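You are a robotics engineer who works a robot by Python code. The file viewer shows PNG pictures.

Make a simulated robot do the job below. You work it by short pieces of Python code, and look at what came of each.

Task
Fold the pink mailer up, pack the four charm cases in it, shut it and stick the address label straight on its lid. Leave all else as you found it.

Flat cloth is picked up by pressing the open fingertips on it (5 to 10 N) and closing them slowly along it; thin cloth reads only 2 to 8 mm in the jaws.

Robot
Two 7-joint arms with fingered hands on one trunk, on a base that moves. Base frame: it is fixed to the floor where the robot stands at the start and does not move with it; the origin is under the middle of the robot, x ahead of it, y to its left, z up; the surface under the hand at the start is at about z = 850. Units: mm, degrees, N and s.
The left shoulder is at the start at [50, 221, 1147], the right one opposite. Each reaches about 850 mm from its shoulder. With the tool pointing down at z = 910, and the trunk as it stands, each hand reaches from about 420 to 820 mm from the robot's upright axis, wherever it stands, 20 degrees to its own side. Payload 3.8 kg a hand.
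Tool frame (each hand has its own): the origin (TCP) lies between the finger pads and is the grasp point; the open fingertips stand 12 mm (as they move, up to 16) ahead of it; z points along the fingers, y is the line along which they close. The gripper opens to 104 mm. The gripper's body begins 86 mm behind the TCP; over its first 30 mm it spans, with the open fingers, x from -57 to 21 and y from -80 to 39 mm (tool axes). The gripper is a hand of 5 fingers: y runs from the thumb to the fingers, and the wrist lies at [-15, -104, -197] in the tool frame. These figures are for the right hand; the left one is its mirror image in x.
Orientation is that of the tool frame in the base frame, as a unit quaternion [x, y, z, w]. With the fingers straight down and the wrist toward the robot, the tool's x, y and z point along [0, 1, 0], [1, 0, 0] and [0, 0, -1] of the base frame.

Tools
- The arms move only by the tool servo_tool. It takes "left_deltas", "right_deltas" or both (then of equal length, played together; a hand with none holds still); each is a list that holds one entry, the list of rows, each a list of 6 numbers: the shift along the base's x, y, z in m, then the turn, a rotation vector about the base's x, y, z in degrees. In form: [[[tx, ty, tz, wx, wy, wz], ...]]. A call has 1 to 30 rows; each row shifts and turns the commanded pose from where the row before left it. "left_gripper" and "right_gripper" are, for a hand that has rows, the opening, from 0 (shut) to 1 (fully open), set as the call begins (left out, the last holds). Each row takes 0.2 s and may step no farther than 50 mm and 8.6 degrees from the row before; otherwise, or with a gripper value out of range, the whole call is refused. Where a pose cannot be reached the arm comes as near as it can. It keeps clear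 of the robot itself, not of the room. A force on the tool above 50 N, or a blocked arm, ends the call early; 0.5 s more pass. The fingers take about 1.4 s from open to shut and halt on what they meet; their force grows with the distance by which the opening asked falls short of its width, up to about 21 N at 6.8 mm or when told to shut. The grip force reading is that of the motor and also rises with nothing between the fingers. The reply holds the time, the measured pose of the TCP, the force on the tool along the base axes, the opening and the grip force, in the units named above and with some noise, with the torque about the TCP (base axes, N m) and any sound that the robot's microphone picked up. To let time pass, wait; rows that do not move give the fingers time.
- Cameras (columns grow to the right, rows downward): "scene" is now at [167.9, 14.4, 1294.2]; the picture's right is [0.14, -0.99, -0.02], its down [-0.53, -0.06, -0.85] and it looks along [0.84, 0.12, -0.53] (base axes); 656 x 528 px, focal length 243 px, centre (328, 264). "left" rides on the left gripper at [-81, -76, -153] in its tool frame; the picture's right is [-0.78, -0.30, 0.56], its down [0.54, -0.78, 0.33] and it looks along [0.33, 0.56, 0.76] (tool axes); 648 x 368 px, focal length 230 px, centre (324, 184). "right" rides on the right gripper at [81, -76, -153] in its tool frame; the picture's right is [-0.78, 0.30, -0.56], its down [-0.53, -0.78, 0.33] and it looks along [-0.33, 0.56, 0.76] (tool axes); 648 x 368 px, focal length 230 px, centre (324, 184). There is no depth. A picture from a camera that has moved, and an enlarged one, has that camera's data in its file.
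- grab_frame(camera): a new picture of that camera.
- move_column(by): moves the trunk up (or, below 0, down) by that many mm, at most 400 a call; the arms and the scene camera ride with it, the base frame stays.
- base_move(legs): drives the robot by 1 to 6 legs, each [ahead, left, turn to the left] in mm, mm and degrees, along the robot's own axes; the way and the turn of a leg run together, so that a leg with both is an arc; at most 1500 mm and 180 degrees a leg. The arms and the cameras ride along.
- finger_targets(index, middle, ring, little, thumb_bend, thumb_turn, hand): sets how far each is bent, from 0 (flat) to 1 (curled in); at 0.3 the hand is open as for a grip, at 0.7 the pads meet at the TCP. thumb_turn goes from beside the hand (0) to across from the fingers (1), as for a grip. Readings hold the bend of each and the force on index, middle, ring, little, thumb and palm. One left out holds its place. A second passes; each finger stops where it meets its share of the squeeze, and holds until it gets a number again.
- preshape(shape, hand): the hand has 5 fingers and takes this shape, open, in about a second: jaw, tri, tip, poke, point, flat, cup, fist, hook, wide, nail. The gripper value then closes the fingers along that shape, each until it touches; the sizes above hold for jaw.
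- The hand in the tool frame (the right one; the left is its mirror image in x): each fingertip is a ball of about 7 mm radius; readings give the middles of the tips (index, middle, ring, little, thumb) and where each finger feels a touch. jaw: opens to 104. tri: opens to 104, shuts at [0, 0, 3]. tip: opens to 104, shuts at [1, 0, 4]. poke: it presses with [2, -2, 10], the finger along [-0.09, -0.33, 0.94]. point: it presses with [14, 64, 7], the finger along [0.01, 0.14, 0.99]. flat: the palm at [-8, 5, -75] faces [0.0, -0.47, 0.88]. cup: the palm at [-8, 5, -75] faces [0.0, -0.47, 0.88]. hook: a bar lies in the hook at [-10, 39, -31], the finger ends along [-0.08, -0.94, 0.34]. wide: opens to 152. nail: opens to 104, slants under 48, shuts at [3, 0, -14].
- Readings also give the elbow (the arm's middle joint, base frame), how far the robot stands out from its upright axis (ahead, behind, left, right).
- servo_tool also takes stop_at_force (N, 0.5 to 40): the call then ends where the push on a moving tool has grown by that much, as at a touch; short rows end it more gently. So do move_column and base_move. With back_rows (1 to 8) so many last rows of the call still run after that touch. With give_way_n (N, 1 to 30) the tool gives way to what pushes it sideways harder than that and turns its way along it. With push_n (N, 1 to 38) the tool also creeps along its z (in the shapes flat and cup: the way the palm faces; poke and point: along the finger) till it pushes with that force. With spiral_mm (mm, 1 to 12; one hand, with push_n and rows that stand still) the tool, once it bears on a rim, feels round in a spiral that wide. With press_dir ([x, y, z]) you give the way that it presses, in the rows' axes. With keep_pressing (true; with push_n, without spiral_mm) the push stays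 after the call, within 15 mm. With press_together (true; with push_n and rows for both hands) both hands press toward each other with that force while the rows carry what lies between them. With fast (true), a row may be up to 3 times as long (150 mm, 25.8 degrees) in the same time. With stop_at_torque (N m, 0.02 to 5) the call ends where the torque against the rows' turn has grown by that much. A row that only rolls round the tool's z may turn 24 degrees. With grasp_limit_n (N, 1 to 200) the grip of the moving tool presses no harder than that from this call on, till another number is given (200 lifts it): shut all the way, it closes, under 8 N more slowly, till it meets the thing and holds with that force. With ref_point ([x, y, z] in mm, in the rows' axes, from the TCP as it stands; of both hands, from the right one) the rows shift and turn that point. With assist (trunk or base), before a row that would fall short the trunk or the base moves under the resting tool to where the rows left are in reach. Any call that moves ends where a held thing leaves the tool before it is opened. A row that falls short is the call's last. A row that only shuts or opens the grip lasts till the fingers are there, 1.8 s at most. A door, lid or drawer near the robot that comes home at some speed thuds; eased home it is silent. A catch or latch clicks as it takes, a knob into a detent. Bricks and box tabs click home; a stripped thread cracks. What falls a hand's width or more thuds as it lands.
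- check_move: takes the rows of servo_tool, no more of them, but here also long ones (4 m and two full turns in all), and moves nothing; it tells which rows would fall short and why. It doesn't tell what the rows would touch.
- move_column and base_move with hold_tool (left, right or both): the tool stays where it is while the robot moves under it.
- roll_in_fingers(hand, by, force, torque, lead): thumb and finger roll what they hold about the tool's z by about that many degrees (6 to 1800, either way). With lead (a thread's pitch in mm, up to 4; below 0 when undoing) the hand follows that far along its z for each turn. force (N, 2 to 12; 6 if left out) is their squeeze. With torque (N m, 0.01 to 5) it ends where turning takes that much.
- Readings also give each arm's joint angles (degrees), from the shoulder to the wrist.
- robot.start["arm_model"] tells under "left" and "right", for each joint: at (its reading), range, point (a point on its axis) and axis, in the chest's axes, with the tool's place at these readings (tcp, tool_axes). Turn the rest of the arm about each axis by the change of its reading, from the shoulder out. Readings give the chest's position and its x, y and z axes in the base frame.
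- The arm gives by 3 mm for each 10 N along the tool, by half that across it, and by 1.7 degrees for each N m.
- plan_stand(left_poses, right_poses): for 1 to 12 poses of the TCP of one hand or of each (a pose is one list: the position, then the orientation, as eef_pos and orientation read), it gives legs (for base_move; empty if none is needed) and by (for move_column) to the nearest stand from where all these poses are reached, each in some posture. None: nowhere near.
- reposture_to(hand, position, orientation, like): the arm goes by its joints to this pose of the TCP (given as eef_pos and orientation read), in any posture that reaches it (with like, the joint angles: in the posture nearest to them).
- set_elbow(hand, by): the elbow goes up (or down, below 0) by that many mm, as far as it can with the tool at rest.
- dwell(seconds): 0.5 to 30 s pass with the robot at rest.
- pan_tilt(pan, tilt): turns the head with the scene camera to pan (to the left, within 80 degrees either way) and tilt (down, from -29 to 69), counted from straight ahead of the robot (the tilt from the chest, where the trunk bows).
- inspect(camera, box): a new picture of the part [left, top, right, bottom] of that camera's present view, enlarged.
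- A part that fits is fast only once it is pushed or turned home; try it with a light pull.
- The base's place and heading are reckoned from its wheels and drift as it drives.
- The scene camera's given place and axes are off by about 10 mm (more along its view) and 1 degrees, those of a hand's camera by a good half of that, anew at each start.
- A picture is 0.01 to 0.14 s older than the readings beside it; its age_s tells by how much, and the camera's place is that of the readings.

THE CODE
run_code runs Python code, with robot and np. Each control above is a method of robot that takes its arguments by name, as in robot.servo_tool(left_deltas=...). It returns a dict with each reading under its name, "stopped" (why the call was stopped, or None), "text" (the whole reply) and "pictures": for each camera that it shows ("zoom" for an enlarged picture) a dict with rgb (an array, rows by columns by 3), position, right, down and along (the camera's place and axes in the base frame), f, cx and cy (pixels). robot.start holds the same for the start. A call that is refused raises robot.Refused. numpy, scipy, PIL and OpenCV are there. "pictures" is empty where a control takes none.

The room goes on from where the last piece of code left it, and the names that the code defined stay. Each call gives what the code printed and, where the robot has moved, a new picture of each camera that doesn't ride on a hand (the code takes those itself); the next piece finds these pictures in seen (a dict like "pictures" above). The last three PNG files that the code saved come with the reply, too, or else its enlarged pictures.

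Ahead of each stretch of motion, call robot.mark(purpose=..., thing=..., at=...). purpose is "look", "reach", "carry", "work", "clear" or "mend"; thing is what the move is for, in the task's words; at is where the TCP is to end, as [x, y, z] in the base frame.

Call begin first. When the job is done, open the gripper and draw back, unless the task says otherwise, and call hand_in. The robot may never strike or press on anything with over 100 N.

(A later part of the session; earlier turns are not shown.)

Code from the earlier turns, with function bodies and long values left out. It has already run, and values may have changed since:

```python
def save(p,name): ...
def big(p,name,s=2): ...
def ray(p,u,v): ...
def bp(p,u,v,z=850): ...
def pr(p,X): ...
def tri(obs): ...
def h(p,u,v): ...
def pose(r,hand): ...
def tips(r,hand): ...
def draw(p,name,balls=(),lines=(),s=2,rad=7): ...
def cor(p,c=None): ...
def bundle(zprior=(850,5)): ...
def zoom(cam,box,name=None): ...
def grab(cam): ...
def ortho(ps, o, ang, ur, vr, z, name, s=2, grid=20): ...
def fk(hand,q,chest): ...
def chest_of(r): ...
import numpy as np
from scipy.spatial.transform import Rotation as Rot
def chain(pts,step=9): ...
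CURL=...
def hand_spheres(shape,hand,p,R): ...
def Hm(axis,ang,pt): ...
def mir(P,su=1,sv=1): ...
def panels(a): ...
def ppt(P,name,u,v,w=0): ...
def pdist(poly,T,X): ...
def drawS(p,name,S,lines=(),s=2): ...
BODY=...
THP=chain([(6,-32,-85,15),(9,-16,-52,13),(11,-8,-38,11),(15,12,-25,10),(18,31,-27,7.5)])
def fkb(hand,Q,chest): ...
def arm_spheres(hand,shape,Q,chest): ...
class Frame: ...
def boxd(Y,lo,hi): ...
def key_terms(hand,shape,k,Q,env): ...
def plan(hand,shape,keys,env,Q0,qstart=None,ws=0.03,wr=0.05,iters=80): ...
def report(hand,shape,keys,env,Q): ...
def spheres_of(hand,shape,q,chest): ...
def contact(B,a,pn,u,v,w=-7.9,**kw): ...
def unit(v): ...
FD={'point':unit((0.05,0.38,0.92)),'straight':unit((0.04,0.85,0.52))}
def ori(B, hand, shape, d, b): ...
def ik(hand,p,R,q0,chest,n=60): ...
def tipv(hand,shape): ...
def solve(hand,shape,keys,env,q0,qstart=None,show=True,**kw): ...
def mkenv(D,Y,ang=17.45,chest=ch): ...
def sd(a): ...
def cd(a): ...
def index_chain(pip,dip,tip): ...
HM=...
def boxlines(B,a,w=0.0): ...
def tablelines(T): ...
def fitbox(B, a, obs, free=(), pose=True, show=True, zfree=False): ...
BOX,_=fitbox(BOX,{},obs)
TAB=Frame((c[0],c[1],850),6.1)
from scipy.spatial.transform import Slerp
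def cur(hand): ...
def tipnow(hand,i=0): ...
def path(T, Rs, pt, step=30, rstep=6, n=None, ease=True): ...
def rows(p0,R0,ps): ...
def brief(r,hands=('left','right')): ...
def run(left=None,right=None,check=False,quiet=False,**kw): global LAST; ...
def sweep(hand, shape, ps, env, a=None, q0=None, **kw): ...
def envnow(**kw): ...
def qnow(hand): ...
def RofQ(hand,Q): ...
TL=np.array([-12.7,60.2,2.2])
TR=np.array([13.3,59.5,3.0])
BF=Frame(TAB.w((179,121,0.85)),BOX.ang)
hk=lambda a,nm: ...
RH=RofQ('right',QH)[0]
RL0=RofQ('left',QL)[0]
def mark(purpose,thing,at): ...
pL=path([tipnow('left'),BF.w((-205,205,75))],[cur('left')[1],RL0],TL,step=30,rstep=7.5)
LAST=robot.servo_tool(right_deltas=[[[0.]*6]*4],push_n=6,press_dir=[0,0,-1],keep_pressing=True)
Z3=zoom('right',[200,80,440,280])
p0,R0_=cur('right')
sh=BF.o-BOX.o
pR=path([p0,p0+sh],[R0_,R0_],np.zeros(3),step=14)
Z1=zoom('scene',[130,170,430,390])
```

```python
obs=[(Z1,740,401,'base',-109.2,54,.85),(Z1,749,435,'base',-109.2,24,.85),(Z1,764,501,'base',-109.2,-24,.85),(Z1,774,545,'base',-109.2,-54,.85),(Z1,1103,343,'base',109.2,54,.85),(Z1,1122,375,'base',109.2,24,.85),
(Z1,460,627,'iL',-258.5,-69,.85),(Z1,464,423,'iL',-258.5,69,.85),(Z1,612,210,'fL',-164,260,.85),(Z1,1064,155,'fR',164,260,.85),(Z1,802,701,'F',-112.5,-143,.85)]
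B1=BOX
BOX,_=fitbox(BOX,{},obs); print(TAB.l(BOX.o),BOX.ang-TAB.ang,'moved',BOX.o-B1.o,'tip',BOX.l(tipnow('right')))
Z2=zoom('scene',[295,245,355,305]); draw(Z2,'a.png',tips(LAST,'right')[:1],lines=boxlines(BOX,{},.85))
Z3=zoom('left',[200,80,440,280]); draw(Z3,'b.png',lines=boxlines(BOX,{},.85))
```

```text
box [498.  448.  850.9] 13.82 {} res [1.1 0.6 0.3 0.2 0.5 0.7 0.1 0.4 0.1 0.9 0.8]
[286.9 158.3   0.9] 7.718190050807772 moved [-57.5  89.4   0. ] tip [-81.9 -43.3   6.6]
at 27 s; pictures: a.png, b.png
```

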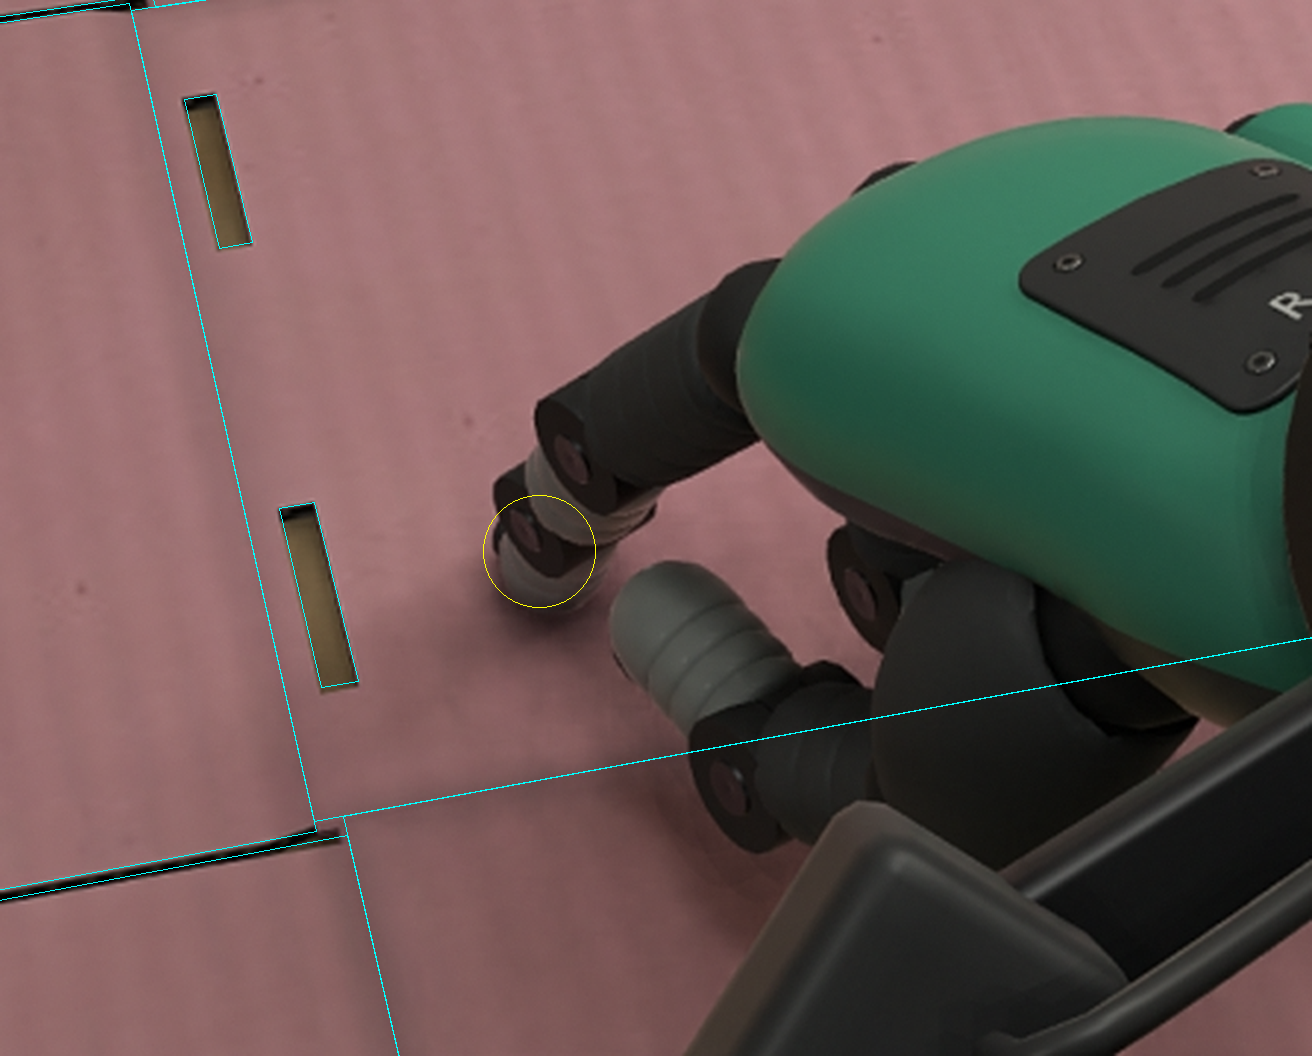

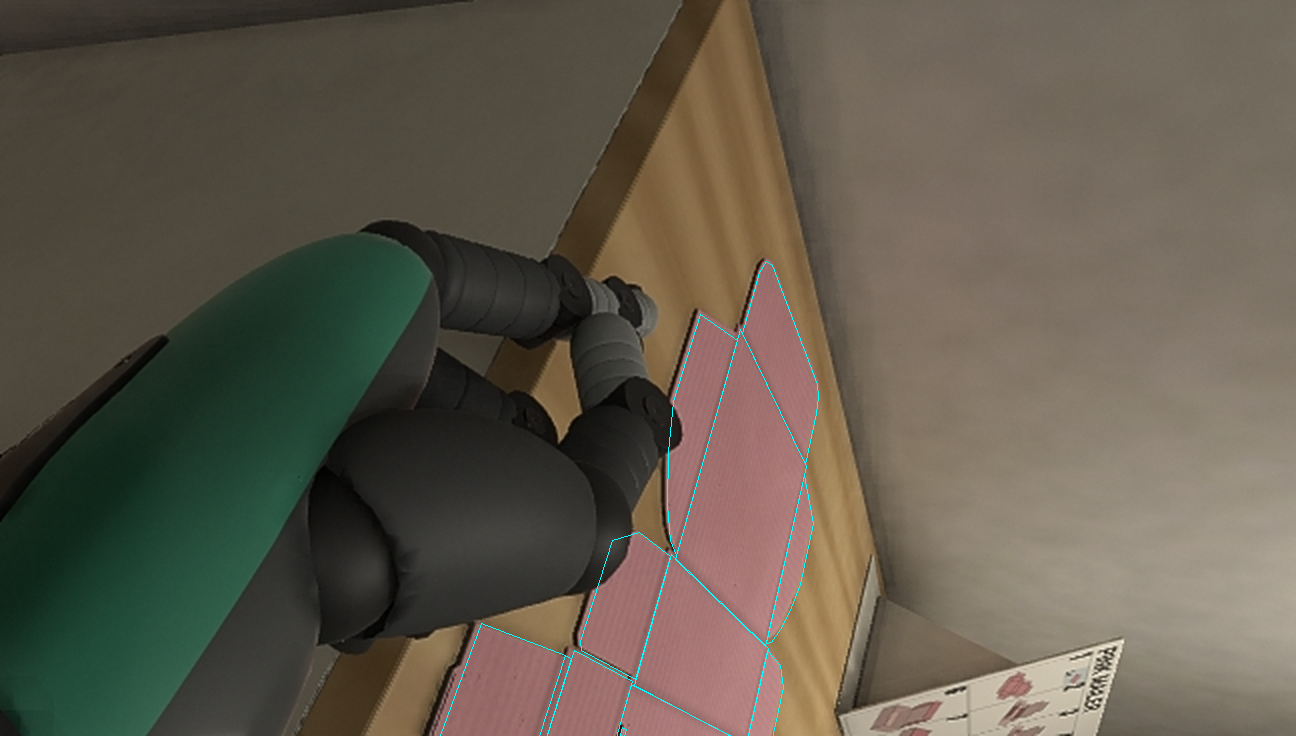

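```python
def hop(a,b,hgt,n=7):
    s=np.linspace(0,1,n); e=(1-np.cos(np.pi*s))/2
    return [np.array(a)*(1-x)+np.array(b)*x+np.array([0,0,hgt*np.sin(np.pi*t)**0.8 if 0<t<1 else 0]) for x,t in zip(e,s)]
TR=np.array([13.5,61.5,1.5])
RP=ori(BOX,'right','point',(-.3,.4,-1),(-.45,1,1))
T=hop(tipnow('right'),BOX.w((200,112,10)),32)
sl=Slerp([0,1],Rot.from_matrix([cur('right')[1],RP])); Rs=list(sl([0,0,.2,.5,.8,1,1]).as_matrix())
pR=path(T,Rs,TR,step=30)
goal=TAB.w((145,108,0.85)); sh=goal-BOX.o; sh[2]=0; print(sh,BOX.R.T@sh)
a_=BOX.w((187,110,6.2)); pR2=path([BOX.w((200,112,6.2)),a_,a_+sh],[RP]*3,TR,step=[5,12])
sweep('right','point',pR,envnow(),{},touch=('base',)); run(right=pR+pR2,check=True)
mark('mend','pink mailer',pR[-1][0])
run(right=pR)
LAST=robot.servo_tool(right_deltas=[[[0.]*6]*2],push_n=2,press_dir=[0,0,-1],keep_pressing=True); brief(LAST,['right'])
Z3=zoom('right',[200,80,440,280]); draw(Z3,'b.png',tips(LAST,'right')[:1],lines=boxlines(BOX,{},.85))
```

```text
[-65.1 135.7   0. ] [-147.3  -30.7    0. ]
right sweep 13 [('-ikerr', (-0.0, 12)), ('eBR', (13.2, 12)), ('table', (16.4, 12)), ('base', (21.2, 0)), ('iR', (22.4, 12)), ('F', (26.9, 0))] q end [71, 28, -39, 41, 76, -64, -45]
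rows 30 max step {'right': (np.float64(30.4), np.float64(0.9))}
['every row is in reach']
t 30.1 stopped None []
  left tip(box) [-348.4  143.2   73.6] F [-0.4, -0.7, 0.4] ff [0.0, 0.0, 0.0, 0.1, 0.0, 0.1] w 0.1 q [19, 17, 25, 91, 81, -67, 61]
  right tip(box) [196.8 111.7   6.6] F [-0.3, -0.2, 0.6] ff [0.1, 0.0, 0.1, 0.0, 0.2, 0.0] w 96.1 q [68, 22, -23, 40, 60, -70, -47]
  extra: ["right joints allow a turn about the tool's z of: [120.0, -10.0]"]
t 31.1 stopped None [('right_touch', [[13.1, 63.3, 5.5], None, None, None, None])]
  right tip(box) [197.5 111.6   5.4] F [-0.7, -0.4, 1.1] ff [1.2, 0.1, 0.0, 0.1, 0.0, 0.0] w 96.1 q [68, 22, -23, 41, 60, -70, -47]
  extra: ['left_mean force: [-0.01, -0.05, 0.12]', 'right_mean force: [-0.03, 0.05, 0.68]', 'right_still pressing with: 2', 'right_touch: [[13.1, 63.3, 5.5], -, -, -, -]', "right joints allow a turn about the tool's z of: [120.0, -10.0]"]
at 31 s; pictures: scene, b.png
```

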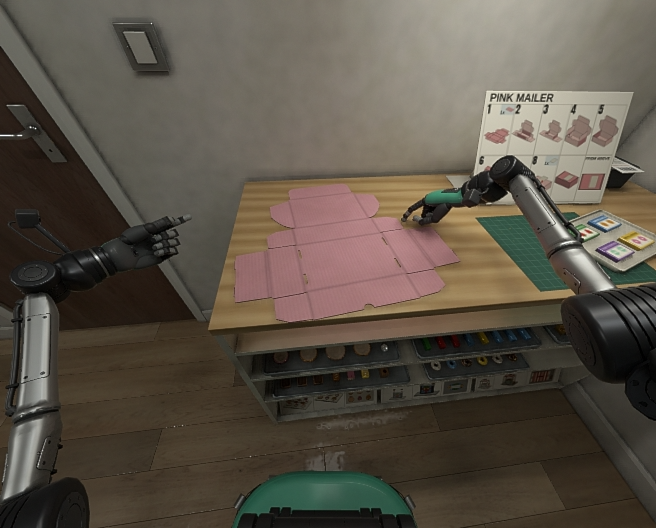

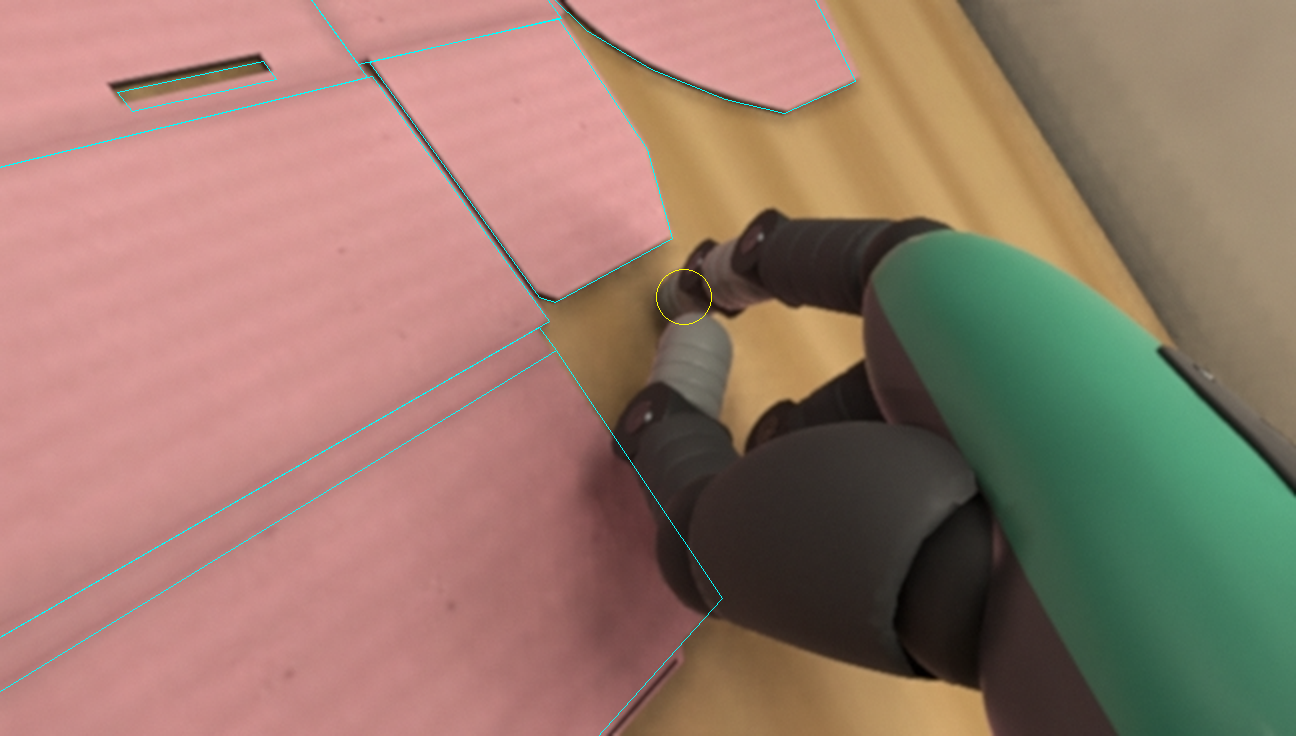

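```python
t0_=tipnow('right'); p0,R0_=cur('right')
a_=BOX.w((187,110,0)); a_[2]=t0_[2]
pR=path([p0,p0+a_-t0_,p0+a_-t0_+sh],[R0_]*3,np.zeros(3),step=[6,12])
mark('carry','pink mailer',pR[-1][0])
run(right=pR,push_n=2,press_dir=[0,0,-1])
BF=Frame(BOX.o+sh,BOX.ang)
Z1=zoom('scene',[130,170,430,390]); draw(Z1,'a.png',tips(LAST,'right')[:1],lines=boxlines(BF,{},.85)+tablelines(TAB))
```

```text
t 34.7 stopped None [('right_touch', [[13.6, 62.8, 6.5], None, None, None, None])]
  left tip(box) [-348.4  142.9   74. ] F [0.1, 0.2, -0.3] ff [0.0, 0.0, 0.0, 0.0, 0.1, 0.1] w 0.1 q [19, 17, 25, 91, 81, -67, 61]
  right tip(box) [40.6 77.   4.7] F [0.6, -1.4, 1.9] ff [2.4, 0.1, 0.1, 0.1, 0.0, 0.1] w 0.0 q [51, 21, -28, 78, 49, -72, -18]
  extra: ['right_touch: [[13.6, 62.8, 6.5], -, -, -, -]', "right joints allow a turn about the tool's z of: [140.0, -60.0]"]
at 35 s; pictures: scene, a.png
```

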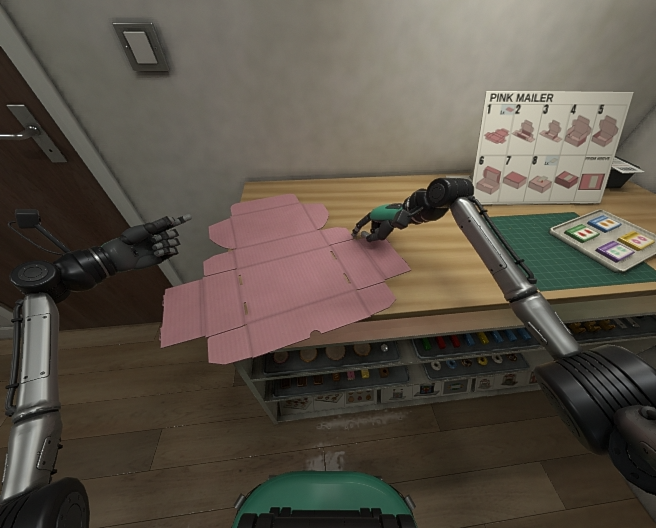

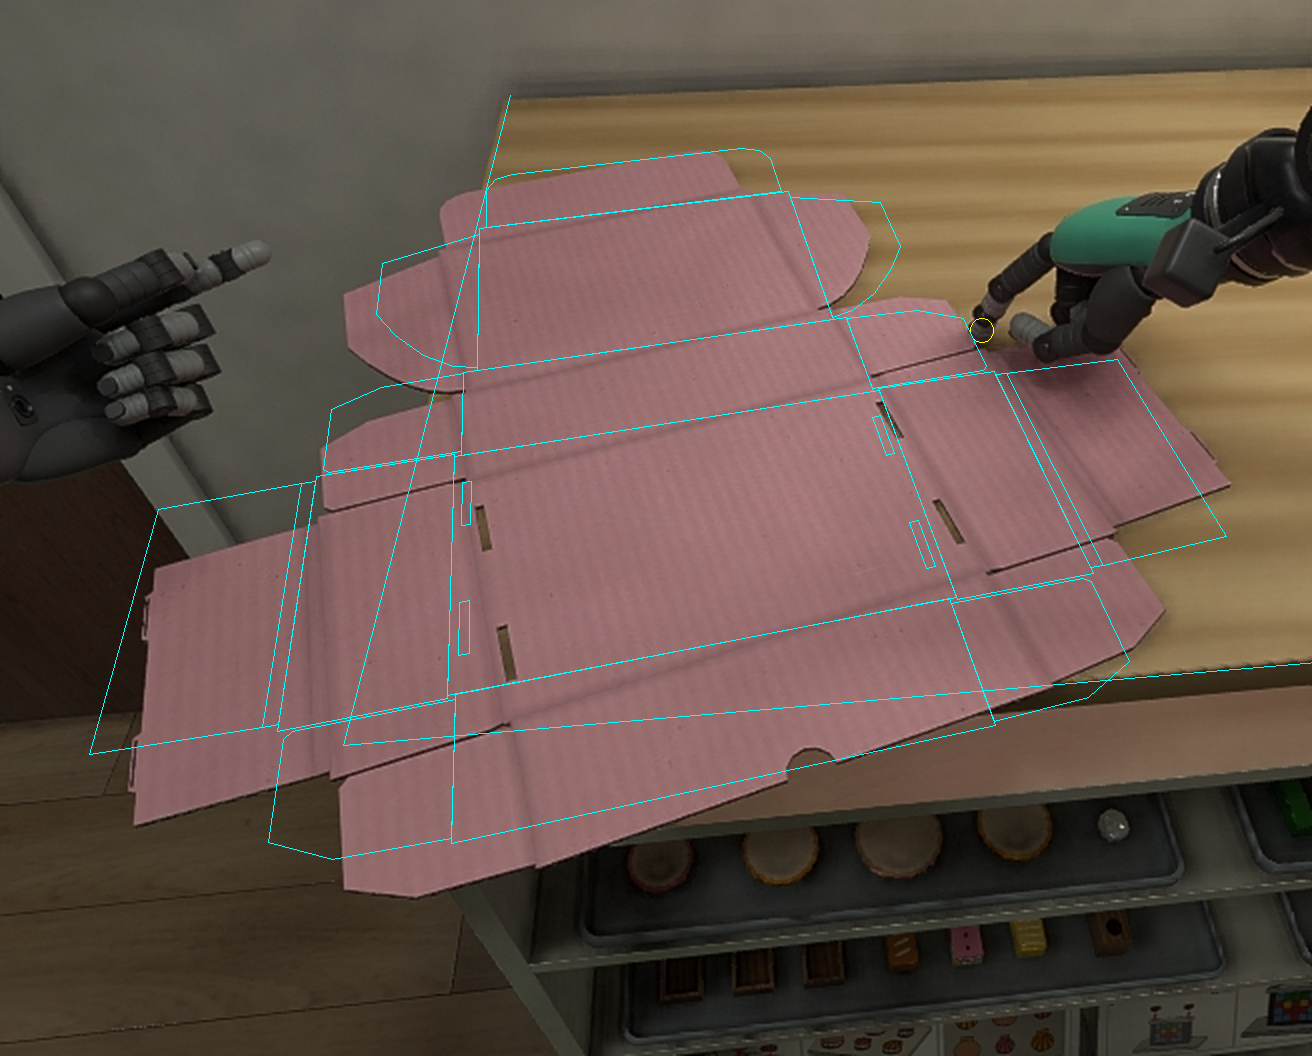

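```python
obs=[(Z1,479,506,'base',-109.2,54,.85),(Z1,488,550,'base',-109.2,24,.85),(Z1,502,626,'base',-109.2,-24,.85),(Z1,513,680,'base',-109.2,-54,.85),(Z1,880,403,'base',109.2,54,.85),(Z1,899,437,'base',109.2,24,.85),(Z1,937,500,'base',109.2,-24,.85),(Z1,960,543,'base',109.2,-54,.85),
(Z1,134,824,'iL',-258.5,-69,.85),(Z1,155,569,'iL',-258.5,69,.85),(Z1,344,296,'fL',-164,260,.85),(Z1,1231,485,'iR',258.5,-69,.85),(Z1,537,866,'F',-112.5,-143,.85),(Z1,1165,609,'eFR',182,-126,.85),(Z1,345,888,'eFL',-182,-126,.85)]
BOX,a_=fitbox(BF,{},obs,free=['sL','F']); print(TAB.l(BOX.o),BOX.ang-TAB.ang,'flap pt',TAB.l(BOX.w((-125,230,0))),'front pt',TAB.l(BOX.w((-70,-127,0))))
env=envnow()
hk=lambda a,nm: contact(BOX,a,'base',15,-25,7.9,name=nm,ws=30,R=ori(BOX,'right','point',(-.2,.42,-1),(-.25,1,1)),wR=0.3)
QH=solve('right','point',[hk(dict(B=120),'B120'),hk(dict(B=90),'up')],env,qnow('right'))
RH=RofQ('right',QH)[0]
env['other']=spheres_of('right','point',QH[0],env['chest'])
LK=((0,28,.12),(15,22,.2),(30,12,.2),(50,2,.15),(70,-6,.05),(90,-10,0),(120,-10,-0.1))
keys=[contact(BOX,dict(B=a),'fL',-128,230,name='B%d'%a,ramp=0.06,wR=0.15,R=ori(BOX,'left','point',(cd(y),sd(y),z),(0,1,-0.4))) for a,y,z in LK]
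QL=solve('left','point',keys,env,qnow('left')); RL=RofQ('left',QL)
print(BOX.l(tipnow('left')))
```

```text
box [432.4 570.7 850.9] 21.53 {'sL': -0.1, 'F': 1.7} res [0.3 0.2 0.1 0.6 0.6 0.7 0.6 0.4 1.  0.6 0.9 0.1 0.4 0.6 0.6]
[157.9 106.1   0.9] 15.429870290685882 flap pt [-23.8 294.5   0.9] front pt [124.2 -35.    0.9]
right point cost 0.0
B120     [80, 41, -87, 117, 47, -58, 47] tip [15, -25, 8] z [-0.03, 0.03, -1.0] y [-0.28, 0.96, 0.04] base:13 table:15 F:22
up       [80, 41, -87, 117, 47, -58, 47] tip [15, -25, 8] z [-0.03, 0.03, -1.0] y [-0.28, 0.96, 0.04] base:13 table:15 F:22
left point cost 71.2
B0       [24, 36, -11, 71, 119, -41, 40] tip [-128, 230, -8] z [0.97, -0.0, 0.23] y [0.14, 0.81, -0.57] fL:-2 iL:10 eBL:10
B15      [23, 33, -5, 72, 121, -46, 29] tip [-128, 227, 33] z [0.96, -0.07, 0.26] y [0.18, 0.89, -0.42] fL:-2 eBL:10 iL:16
B30      [24, 35, -4, 73, 125, -52, 27] tip [-128, 213, 71] z [0.94, -0.18, 0.28] y [0.28, 0.89, -0.35] fL:-1 eBL:12 lid:17
B50      [24, 37, 0, 79, 123, -60, 30] tip [-128, 180, 114] z [0.92, -0.32, 0.24] y [0.39, 0.87, -0.31] fL:-1 lid:17 eBL:23
B70      [19, 37, 8, 91, 114, -66, 38] tip [-128, 135, 144] z [0.9, -0.41, 0.13] y [0.43, 0.85, -0.3] fL:-2 lid:17 eBL:42
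B90      [23, 44, 2, 86, 126, -80, 38] tip [-128, 82, 156] z [0.76, -0.63, 0.18] y [0.65, 0.67, -0.36] fL:-0 lid:17 eBL:56
B120     [2, 44, 16, 110, 118, -74, 46] tip [-128, 3, 139] z [0.79, -0.61, 0.05] y [0.57, 0.7, -0.42] fL:2 lid:17 tuck:57
[-187.8  204.3   74. ]
at 35 s; pictures: none, as the robot has not moved
```

```python
def slerps(R0,R1,ts): return list(Slerp([0,1],Rot.from_matrix([R0,R1]))(ts).as_matrix())
T=hop(tipnow('right'),BOX.w((15,-25,12)),35)
pL=path([tipnow('left'),BOX.w((-190,214,20)),BOX.w((-180,222,-10)),BOX.w((-160,226,-14)),BOX.w((-128,230,-13))],[cur('left')[1]]+[RL[0]]*4,TL,step=[16,14,12,10])
pR=path(T,slerps(cur('right')[1],RH,[0,0,.2,.5,.8,1,1]),TR,n=len(pL))
sweep('left','point',pL,envnow(),{},touch=('fL',)); sweep('right','point',pR,envnow(),{},touch=('base',)); run(pL,pR,check=True)
```

```text
left sweep 13 [('fL', (-7.1, 12)), ('-ikerr', (-0.0, 12)), ('iL', (9.4, 12)), ('eBL', (13.4, 12)), ('lid', (19.2, 12)), ('table', (31.9, 12))] q end [24, 36, -11, 70, 121, -41, 38]
right sweep 13 [('-ikerr', (-0.0, 12)), ('eBR', (5.8, 0)), ('sR', (7.6, 0)), ('tR', (9.7, 0)), ('iR', (10.5, 0)), ('base', (17.0, 12))] q end [51, 34, -57, 118, 38, -73, 30]
rows 13 max step {'left': (np.float64(14.9), np.float64(0.7)), 'right': (np.float64(21.1), np.float64(0.4))}
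['every row is in reach']
at 35 s; pictures: scene
```

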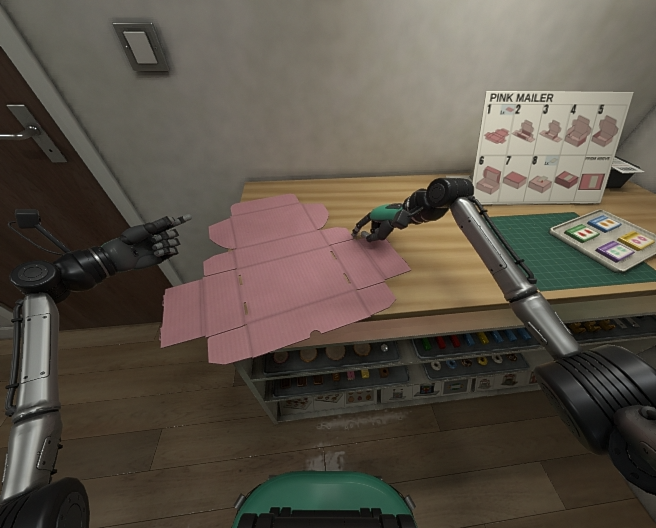

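```python
mark('reach','pink mailer',cur('left')[0])
LAST=robot.finger_targets(hand='left',index=0.05); brief(LAST,['left']); print(LAST['left_fingertips'],LAST['left_bend'],LAST['left_shape'])
p_,R_=cur('left'); S=hand_spheres('straight','left',p_,R_)
A1=zoom('scene',[90,180,220,280]); drawS(A1,'a.png',S[-9:]); A2=zoom('left',[200,80,440,280]); drawS(A2,'b.png',S[-9:])
```

```text
t 36.0 stopped None [('right_touch', [[13.9, 63.0, 4.7], None, None, None, None])]
  left tip(box) [-189.   208.3   65.8] F [-0.5, 0.2, 0.5] ff [0.0, 0.0, 0.1, 0.0, 0.0, 0.1] w 30.9 q [19, 17, 25, 91, 81, -67, 61]
  extra: ['left_mean force: [-0.04, -0.04, 0.04]', 'right_mean force: [0.09, -0.81, 2.28]', 'right_touch: [[13.9, 63.0, 4.7], -, -, -, -]']
[[-8.8, 67.9, -0.6], [9.8, -6.9, -56.7], [25.4, -10.0, -62.3], [36.8, -10.1, -67.8], [-17.9, 31.3, -27.0]] [0.23, 1.0, 1.0, 1.0, 0.98, 0.87] fingers
at 36 s; pictures: scene, a.png, b.png
```

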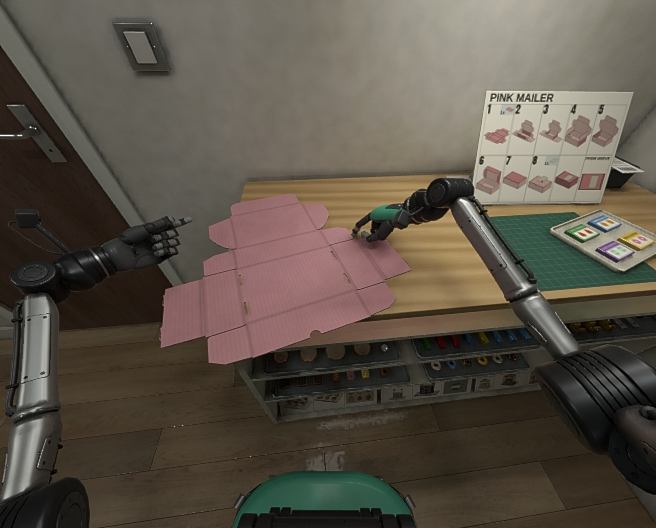

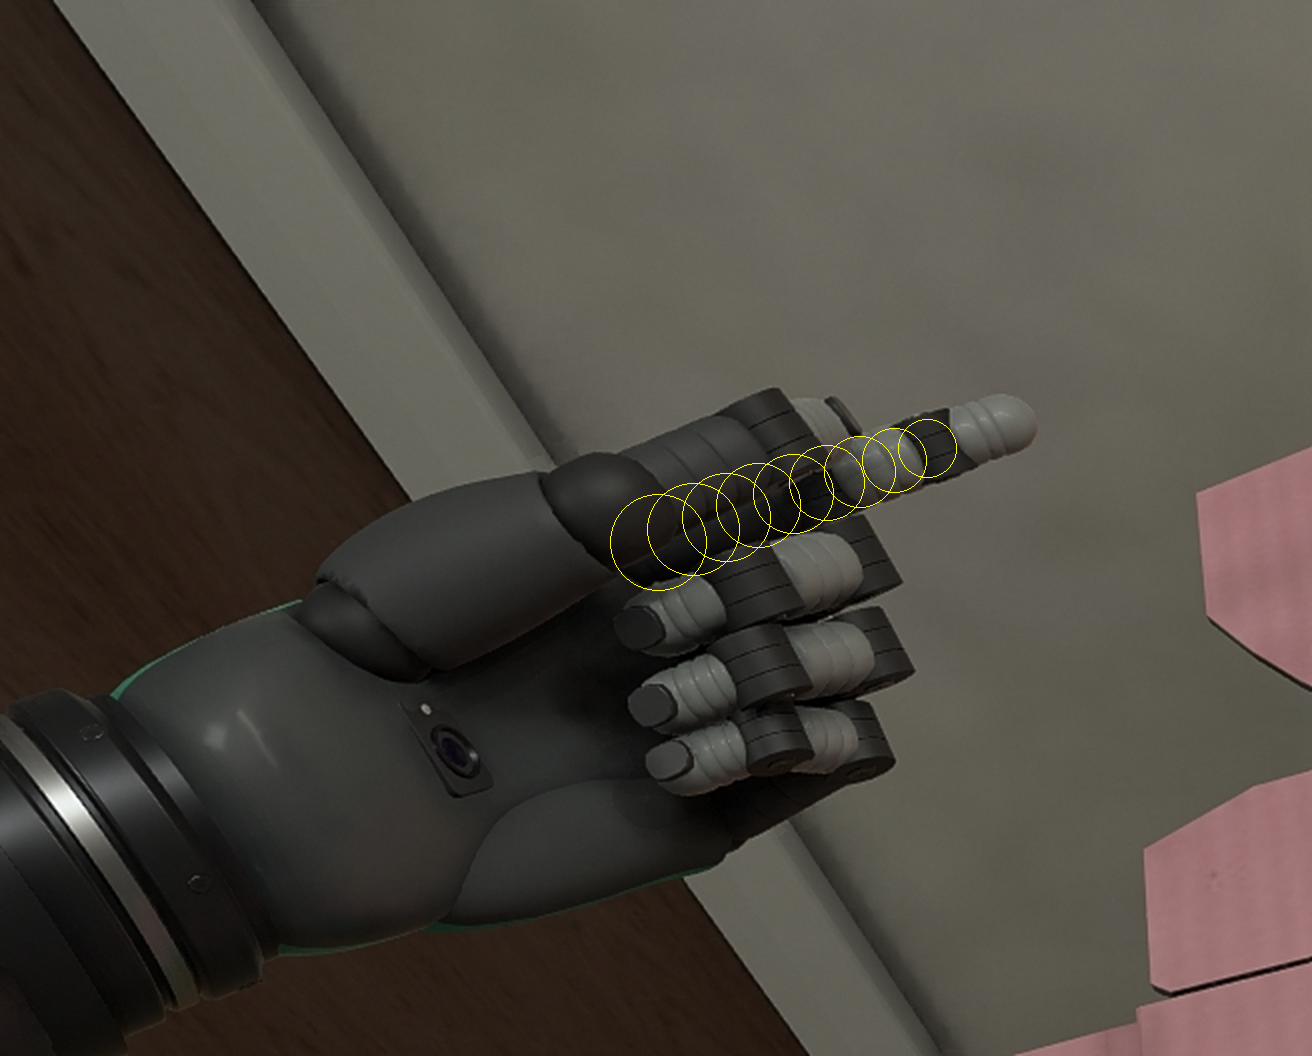

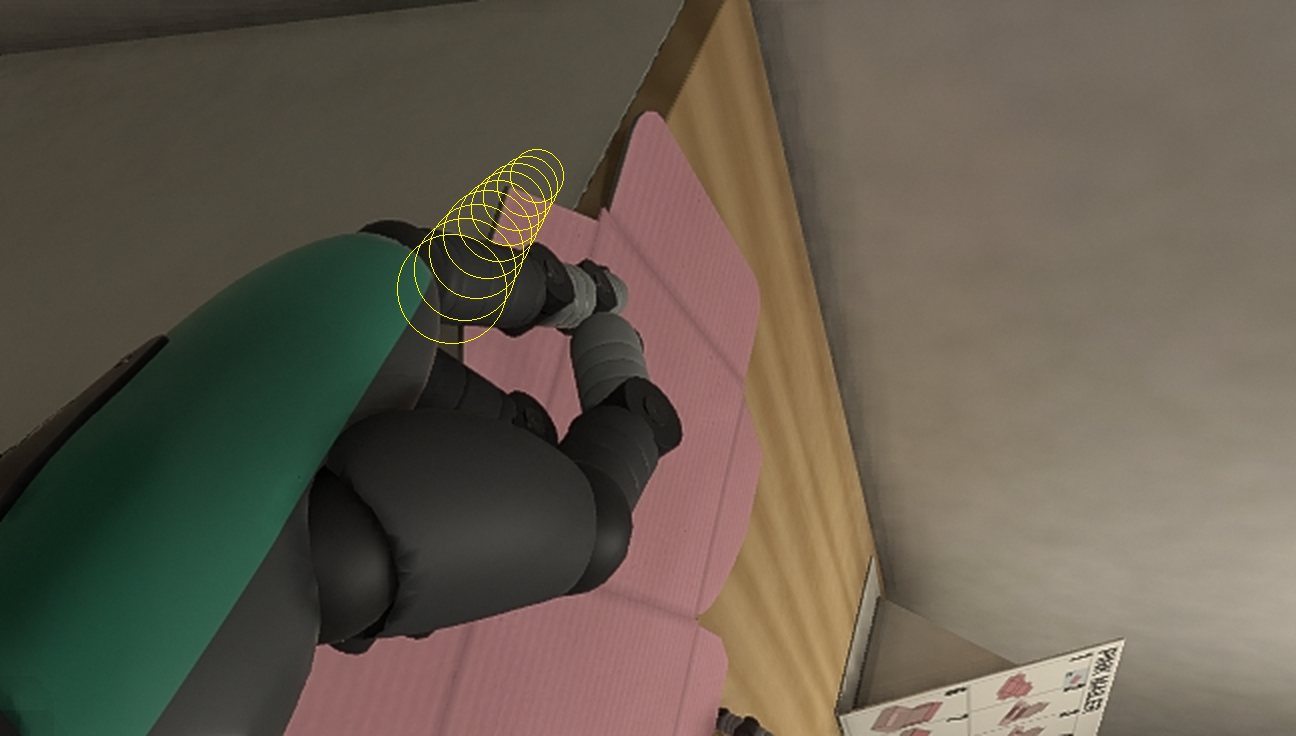

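```python
print(LAST['text'])
LAST=robot.dwell(seconds=0.5); print(LAST['left_fingertips'],LAST['left_bend'],LAST['left_shape'])
```

```text
t: 36.0
left_eef_pos: [499.1, 804.7, 948.6]
left_orientation: [-0.164, -0.603, 0.607, -0.491]
left_contact_force: [-0.5, 0.2, 0.5]
left_mean force: [-0.04, -0.04, 0.04]
left_torque: [0.01, 0.02, 0.01]
left_width: 30.9
left_grasp_force: 0.1
left_shape: fingers
left_bend: [0.23, 1.0, 1.0, 1.0, 0.98, 0.87]
left_finger forces: [0.0, 0.0, 0.1, 0.0, 0.0, 0.1]
left_fingertips: [[-8.8, 67.9, -0.6], [9.8, -6.9, -56.7], [25.4, -10.0, -62.3], [36.8, -10.1, -67.8], [-17.9, 31.3, -27.0]]
left_joint angles: [19.1, 16.6, 25.3, 90.8, 81.1, -66.8, 60.8]
left_elbow: [43.7, 812.6, 878.8]
right_eef_pos: [545.7, 375.4, 851.8]
right_orientation: [0.418, 0.908, 0.029, -0.005]
right_contact_force: [0.5, 0.1, 2.5]
right_mean force: [0.09, -0.81, 2.28]
right_torque: [0.11, -0.04, -0.03]
right_width: 96.0
right_grasp_force: 0.1
right_shape: point
right_bend: [0.29, 1.0, 1.0, 1.0, 0.99, 0.87]
right_finger forces: [1.8, 0.0, 0.0, 0.1, 0.0, 0.0]
right_fingertips: [[13.5, 63.7, -0.3], [-11.0, -7.0, -58.3], [-25.0, -9.2, -63.0], [-36.9, -9.5, -67.9], [17.0, 31.5, -27.0]]
right_touch: [[13.9, 63.0, 4.7], -, -, -, -]
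right_joint angles: [50.7, 20.9, -28.0, 78.1, 49.5, -71.6, -17.9]
right_elbow: [171.5, 184.2, 958.5]
trunk travel left (down, up): [-225.0, 232.0]
robot x, y, heading: [-85.5, 496.6, -0.0]
stands out: [688.0, 348.0, 521.0, 386.0]
chest position: [-74.2, 496.4, 1150.6]
chest axes: [[0.99, -0.0018, -0.1412], [0.0018, 1.0, 0.0], [0.1412, -0.0002, 0.99]]
head pan, tilt: [0.1, 38.0]
[[-8.9, 70.5, -2.0], [9.8, -6.9, -56.7], [25.4, -10.0, -62.3], [36.8, -10.1, -67.8], [-17.9, 31.3, -27.0]] [0.21, 1.0, 1.0, 1.0, 0.98, 0.87] fingers
at 37 s; pictures: scene
```

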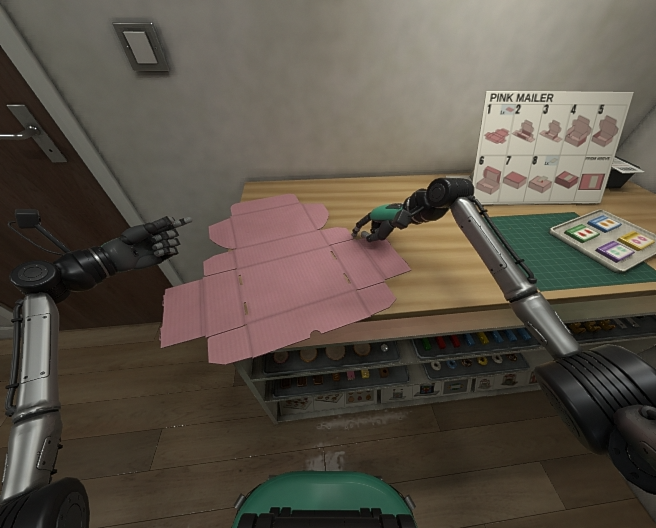

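```python
T=hop(tipnow('right'),BOX.w((15,-25,11)),35)
pR=path(T,slerps(cur('right')[1],RH,[0,0,.2,.5,.8,1,1]),TR,step=24)
mark('reach','pink mailer',pR[-1][0])
run(right=pR)
LAST=robot.servo_tool(right_deltas=[[[0.]*6]*4],push_n=8,press_dir=[0,0,-1],keep_pressing=True); brief(LAST,['right']); print(LAST['right_fingertips'][0])
print(LAST['left_fingertips'],LAST['left_bend'])
p_,R_=cur('left'); S=hand_spheres('straight','left',p_,R_)
A1=zoom('scene',[90,180,220,280]); drawS(A1,'a.png',S[-9:]); A2=zoom('left',[200,80,440,280]); drawS(A2,'b.png',S[-9:])
```

```text
t 39.5 stopped None []
  left tip(box) [-199.5  224.6   52.5] F [0.8, 0.3, -0.1] ff [0.0, 0.0, 0.0, 0.0, 0.1, 0.0] w 43.0 q [19, 17, 25, 91, 81, -67, 61]
  right tip(box) [ 12.1 -26.   13.5] F [0.2, 0.2, 0.2] ff [0.0, 0.0, 0.0, 0.1, 0.0, 0.1] w 0.0 q [34, 21, -40, 118, 29, -83, 14]
  extra: ["right joints allow a turn about the tool's z of: [70.0, -200.0]"]
t 40.6 stopped None [('right_touch', [[14.6, 63.4, 5.0], None, None, None, None])]
  right tip(box) [ 13.7 -24.    6.2] F [-0.6, -0.8, 6.0] ff [5.8, 0.0, 0.0, 0.0, 0.1, 0.0] w 0.0 q [33, 21, -40, 118, 28, -81, 14]
  extra: ['left_mean force: [-0.14, 0.03, -0.03]', 'right_mean force: [-0.41, -0.95, 3.42]', 'right_still pressing with: 8', 'right_touch: [[14.6, 63.4, 5.0], -, -, -, -]', "right joints allow a turn about the tool's z of: [80.0, -200.0]"]
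[13.7, 63.3, 0.9]
[[-10.8, 93.0, -20.2], [9.8, -6.9, -56.7], [25.4, -10.0, -62.3], [36.8, -10.1, -67.8], [-17.9, 31.3, -27.0]] [0.02, 1.0, 1.0, 1.0, 0.98, 0.87]
at 41 s; pictures: scene, a.png, b.png
```

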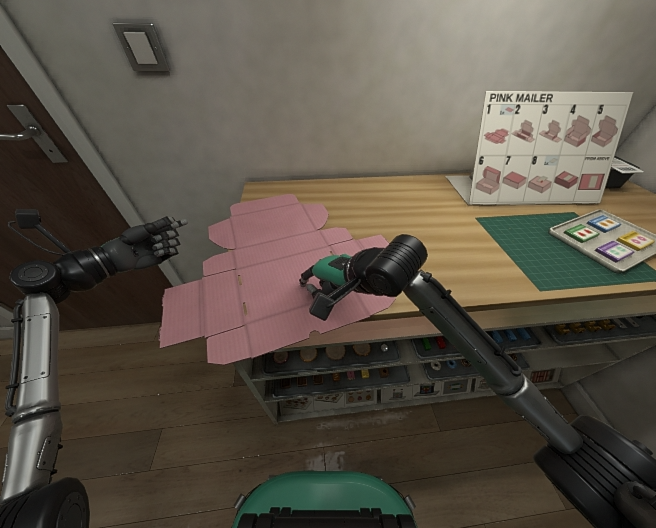

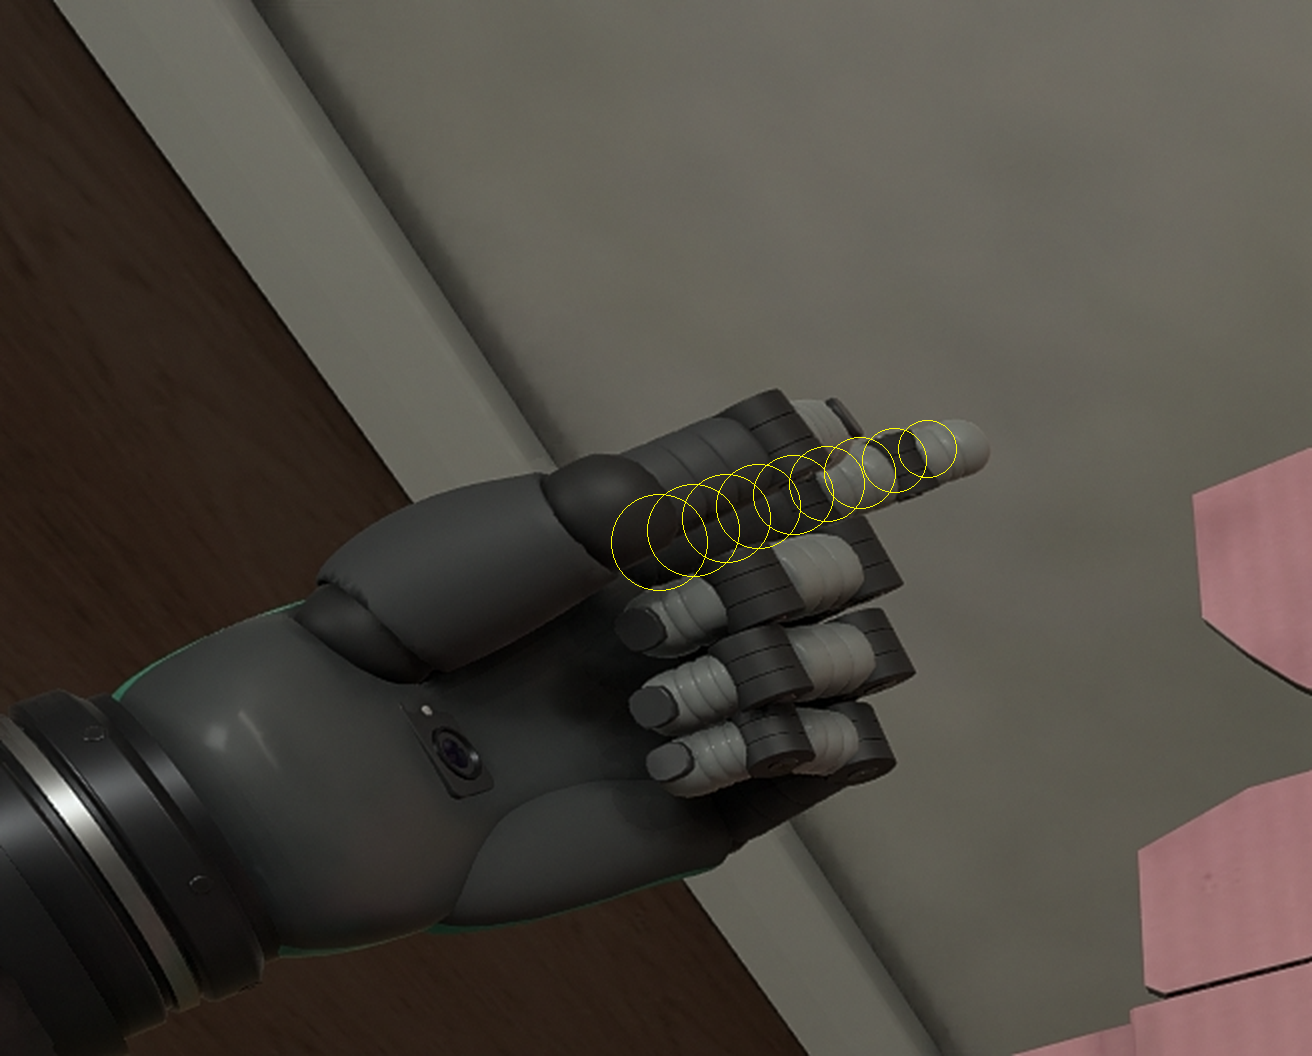

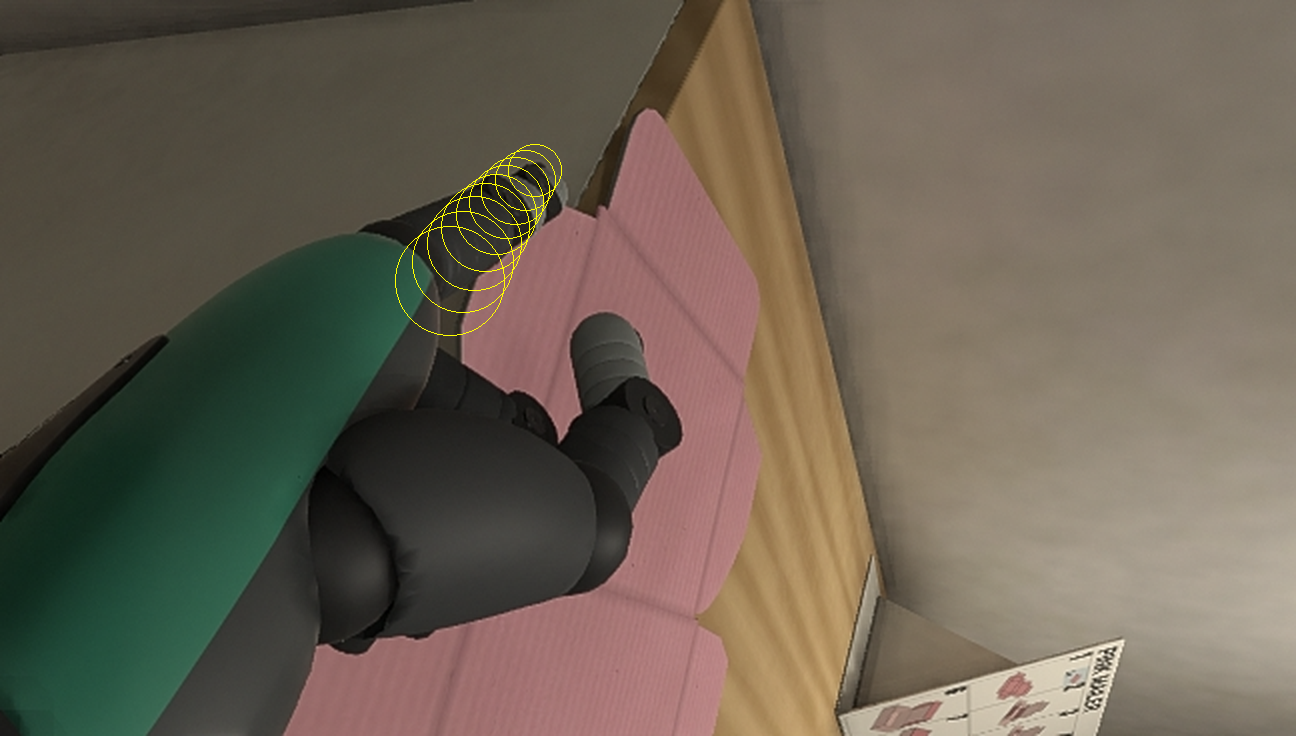

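```python
HM['straight']=np.array(BODY+CURL+THP+index_chain((9,58,-53),(10,78,-36),(10.8,93,-20.2))); FD['straight']=unit((0.03,0.77,0.63))
TL=np.array([-10.8,93,-20.2])
Z1=zoom('scene',[150,180,400,375]); draw(Z1,'a.png',tips(LAST,'right')[:1],lines=boxlines(BOX,{},.85)+tablelines(TAB))
env=envnow(other=spheres_of('right','point',qnow('right'),chest_of(LAST)))
LK=((0,30,.15),(15,24,.22),(30,14,.22),(50,4,.15),(70,-4,.05),(90,-8,0),(120,-8,-0.1))
SOL={}
for nm,b in (('down',(0,0.2,1)),('diag',(0,1,0.6)),('side',(0,1,-0.2))):
    keys=[contact(BOX,dict(B=a),'fL',-128,230,name='B%d'%a,ramp=0.06,wR=0.1,R=ori(BOX,'left','straight',(cd(y),sd(y),z),b)) for a,y,z in LK]
    SOL[nm]=solve('left','straight',keys,env,qnow('left'),qstart=qnow('left'))
```

```text
left straight cost 55.9
B0       [37, 18, 15, 40, 103, -64, -90] tip [-128, 230, -8] z [0.75, 0.23, -0.62] y [0.45, 0.51, 0.73] fL:0 iL:10 lid:17
B15      [44, 24, 4, 31, 118, -69, -99] tip [-128, 227, 33] z [0.8, 0.23, -0.56] y [0.45, 0.38, 0.81] fL:-0 iL:14 lid:17
B30      [49, 27, -4, 28, 125, -76, -97] tip [-128, 213, 71] z [0.85, 0.13, -0.51] y [0.45, 0.32, 0.83] fL:-0 lid:17 iL:29
B50      [56, 32, -15, 28, 124, -87, -90] tip [-128, 180, 114] z [0.81, -0.08, -0.58] y [0.58, 0.19, 0.79] fL:-0 lid:17 eBL:39
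B70      [49, 43, -20, 53, 125, -86, -77] tip [-128, 135, 144] z [0.68, -0.17, -0.71] y [0.73, 0.09, 0.67] fL:0 lid:17 eBL:42
B90      [38, 47, -12, 71, 123, -85, -69] tip [-128, 82, 156] z [0.61, -0.2, -0.76] y [0.78, 0.04, 0.62] fL:1 lid:17 eBL:47
B120     [20, 53, -3, 91, 122, -81, -65] tip [-128, 3, 139] z [0.54, -0.23, -0.81] y [0.83, -0.01, 0.55] fL:3 lid:17 eBL:47
left straight cost 27.8
B0       [35, 16, 20, 45, 98, -73, -37] tip [-128, 230, -8] z [0.94, -0.23, -0.24] y [0.3, 0.9, 0.3] fL:0 lid:17 eBL:22
B15      [46, 23, 5, 28, 113, -81, -50] tip [-128, 227, 33] z [0.92, -0.32, -0.23] y [0.39, 0.81, 0.43] fL:0 lid:17 eBL:18
B30      [50, 29, -11, 28, 128, -86, -48] tip [-128, 213, 71] z [0.88, -0.43, -0.21] y [0.47, 0.75, 0.45] fL:0 eBL:15 lid:17
B50      [53, 33, -14, 34, 124, -95, -41] tip [-128, 180, 114] z [0.75, -0.59, -0.29] y [0.66, 0.62, 0.43] fL:1 lid:17 eBL:33
B70      [47, 39, -12, 52, 122, -97, -30] tip [-128, 135, 144] z [0.62, -0.68, -0.39] y [0.78, 0.51, 0.36] fL:1 lid:17 eBL:43
B90      [36, 42, -6, 70, 122, -97, -23] tip [-128, 82, 156] z [0.55, -0.72, -0.43] y [0.84, 0.45, 0.32] fL:3 lid:17 eBL:44
B120     [19, 46, 2, 90, 123, -94, -18] tip [-128, 3, 139] z [0.47, -0.75, -0.47] y [0.88, 0.4, 0.25] fL:4 lid:17 eBL:51
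left straight cost 14.6
B0       [38, 20, 11, 40, 112, -80, 1] tip [-128, 230, -8] z [0.89, -0.37, 0.28] y [0.42, 0.89, -0.18] fL:1 eBL:10 lid:17
B15      [44, 25, -3, 31, 128, -85, -7] tip [-128, 227, 33] z [0.83, -0.46, 0.32] y [0.5, 0.86, -0.06] fL:1 eBL:10 lid:17
B30      [49, 32, -17, 31, 139, -90, -5] tip [-128, 213, 71] z [0.77, -0.58, 0.28] y [0.61, 0.79, -0.04] fL:1 eBL:17 lid:17
B50      [48, 37, -18, 42, 138, -95, 2] tip [-128, 180, 114] z [0.68, -0.7, 0.22] y [0.73, 0.69, -0.04] fL:1 lid:17 eBL:25
B70      [43, 42, -15, 56, 137, -97, 11] tip [-128, 135, 144] z [0.59, -0.79, 0.16] y [0.81, 0.58, -0.1] fL:2 lid:17 eBL:45
B90      [33, 45, -9, 73, 136, -95, 17] tip [-128, 82, 156] z [0.54, -0.84, 0.12] y [0.84, 0.52, -0.14] fL:3 lid:17 tuck:57
B120     [15, 49, 1, 92, 136, -92, 21] tip [-128, 3, 139] z [0.49, -0.87, 0.08] y [0.86, 0.47, -0.21] fL:3 lid:17 tuck:57
at 41 s; pictures: a.png
```

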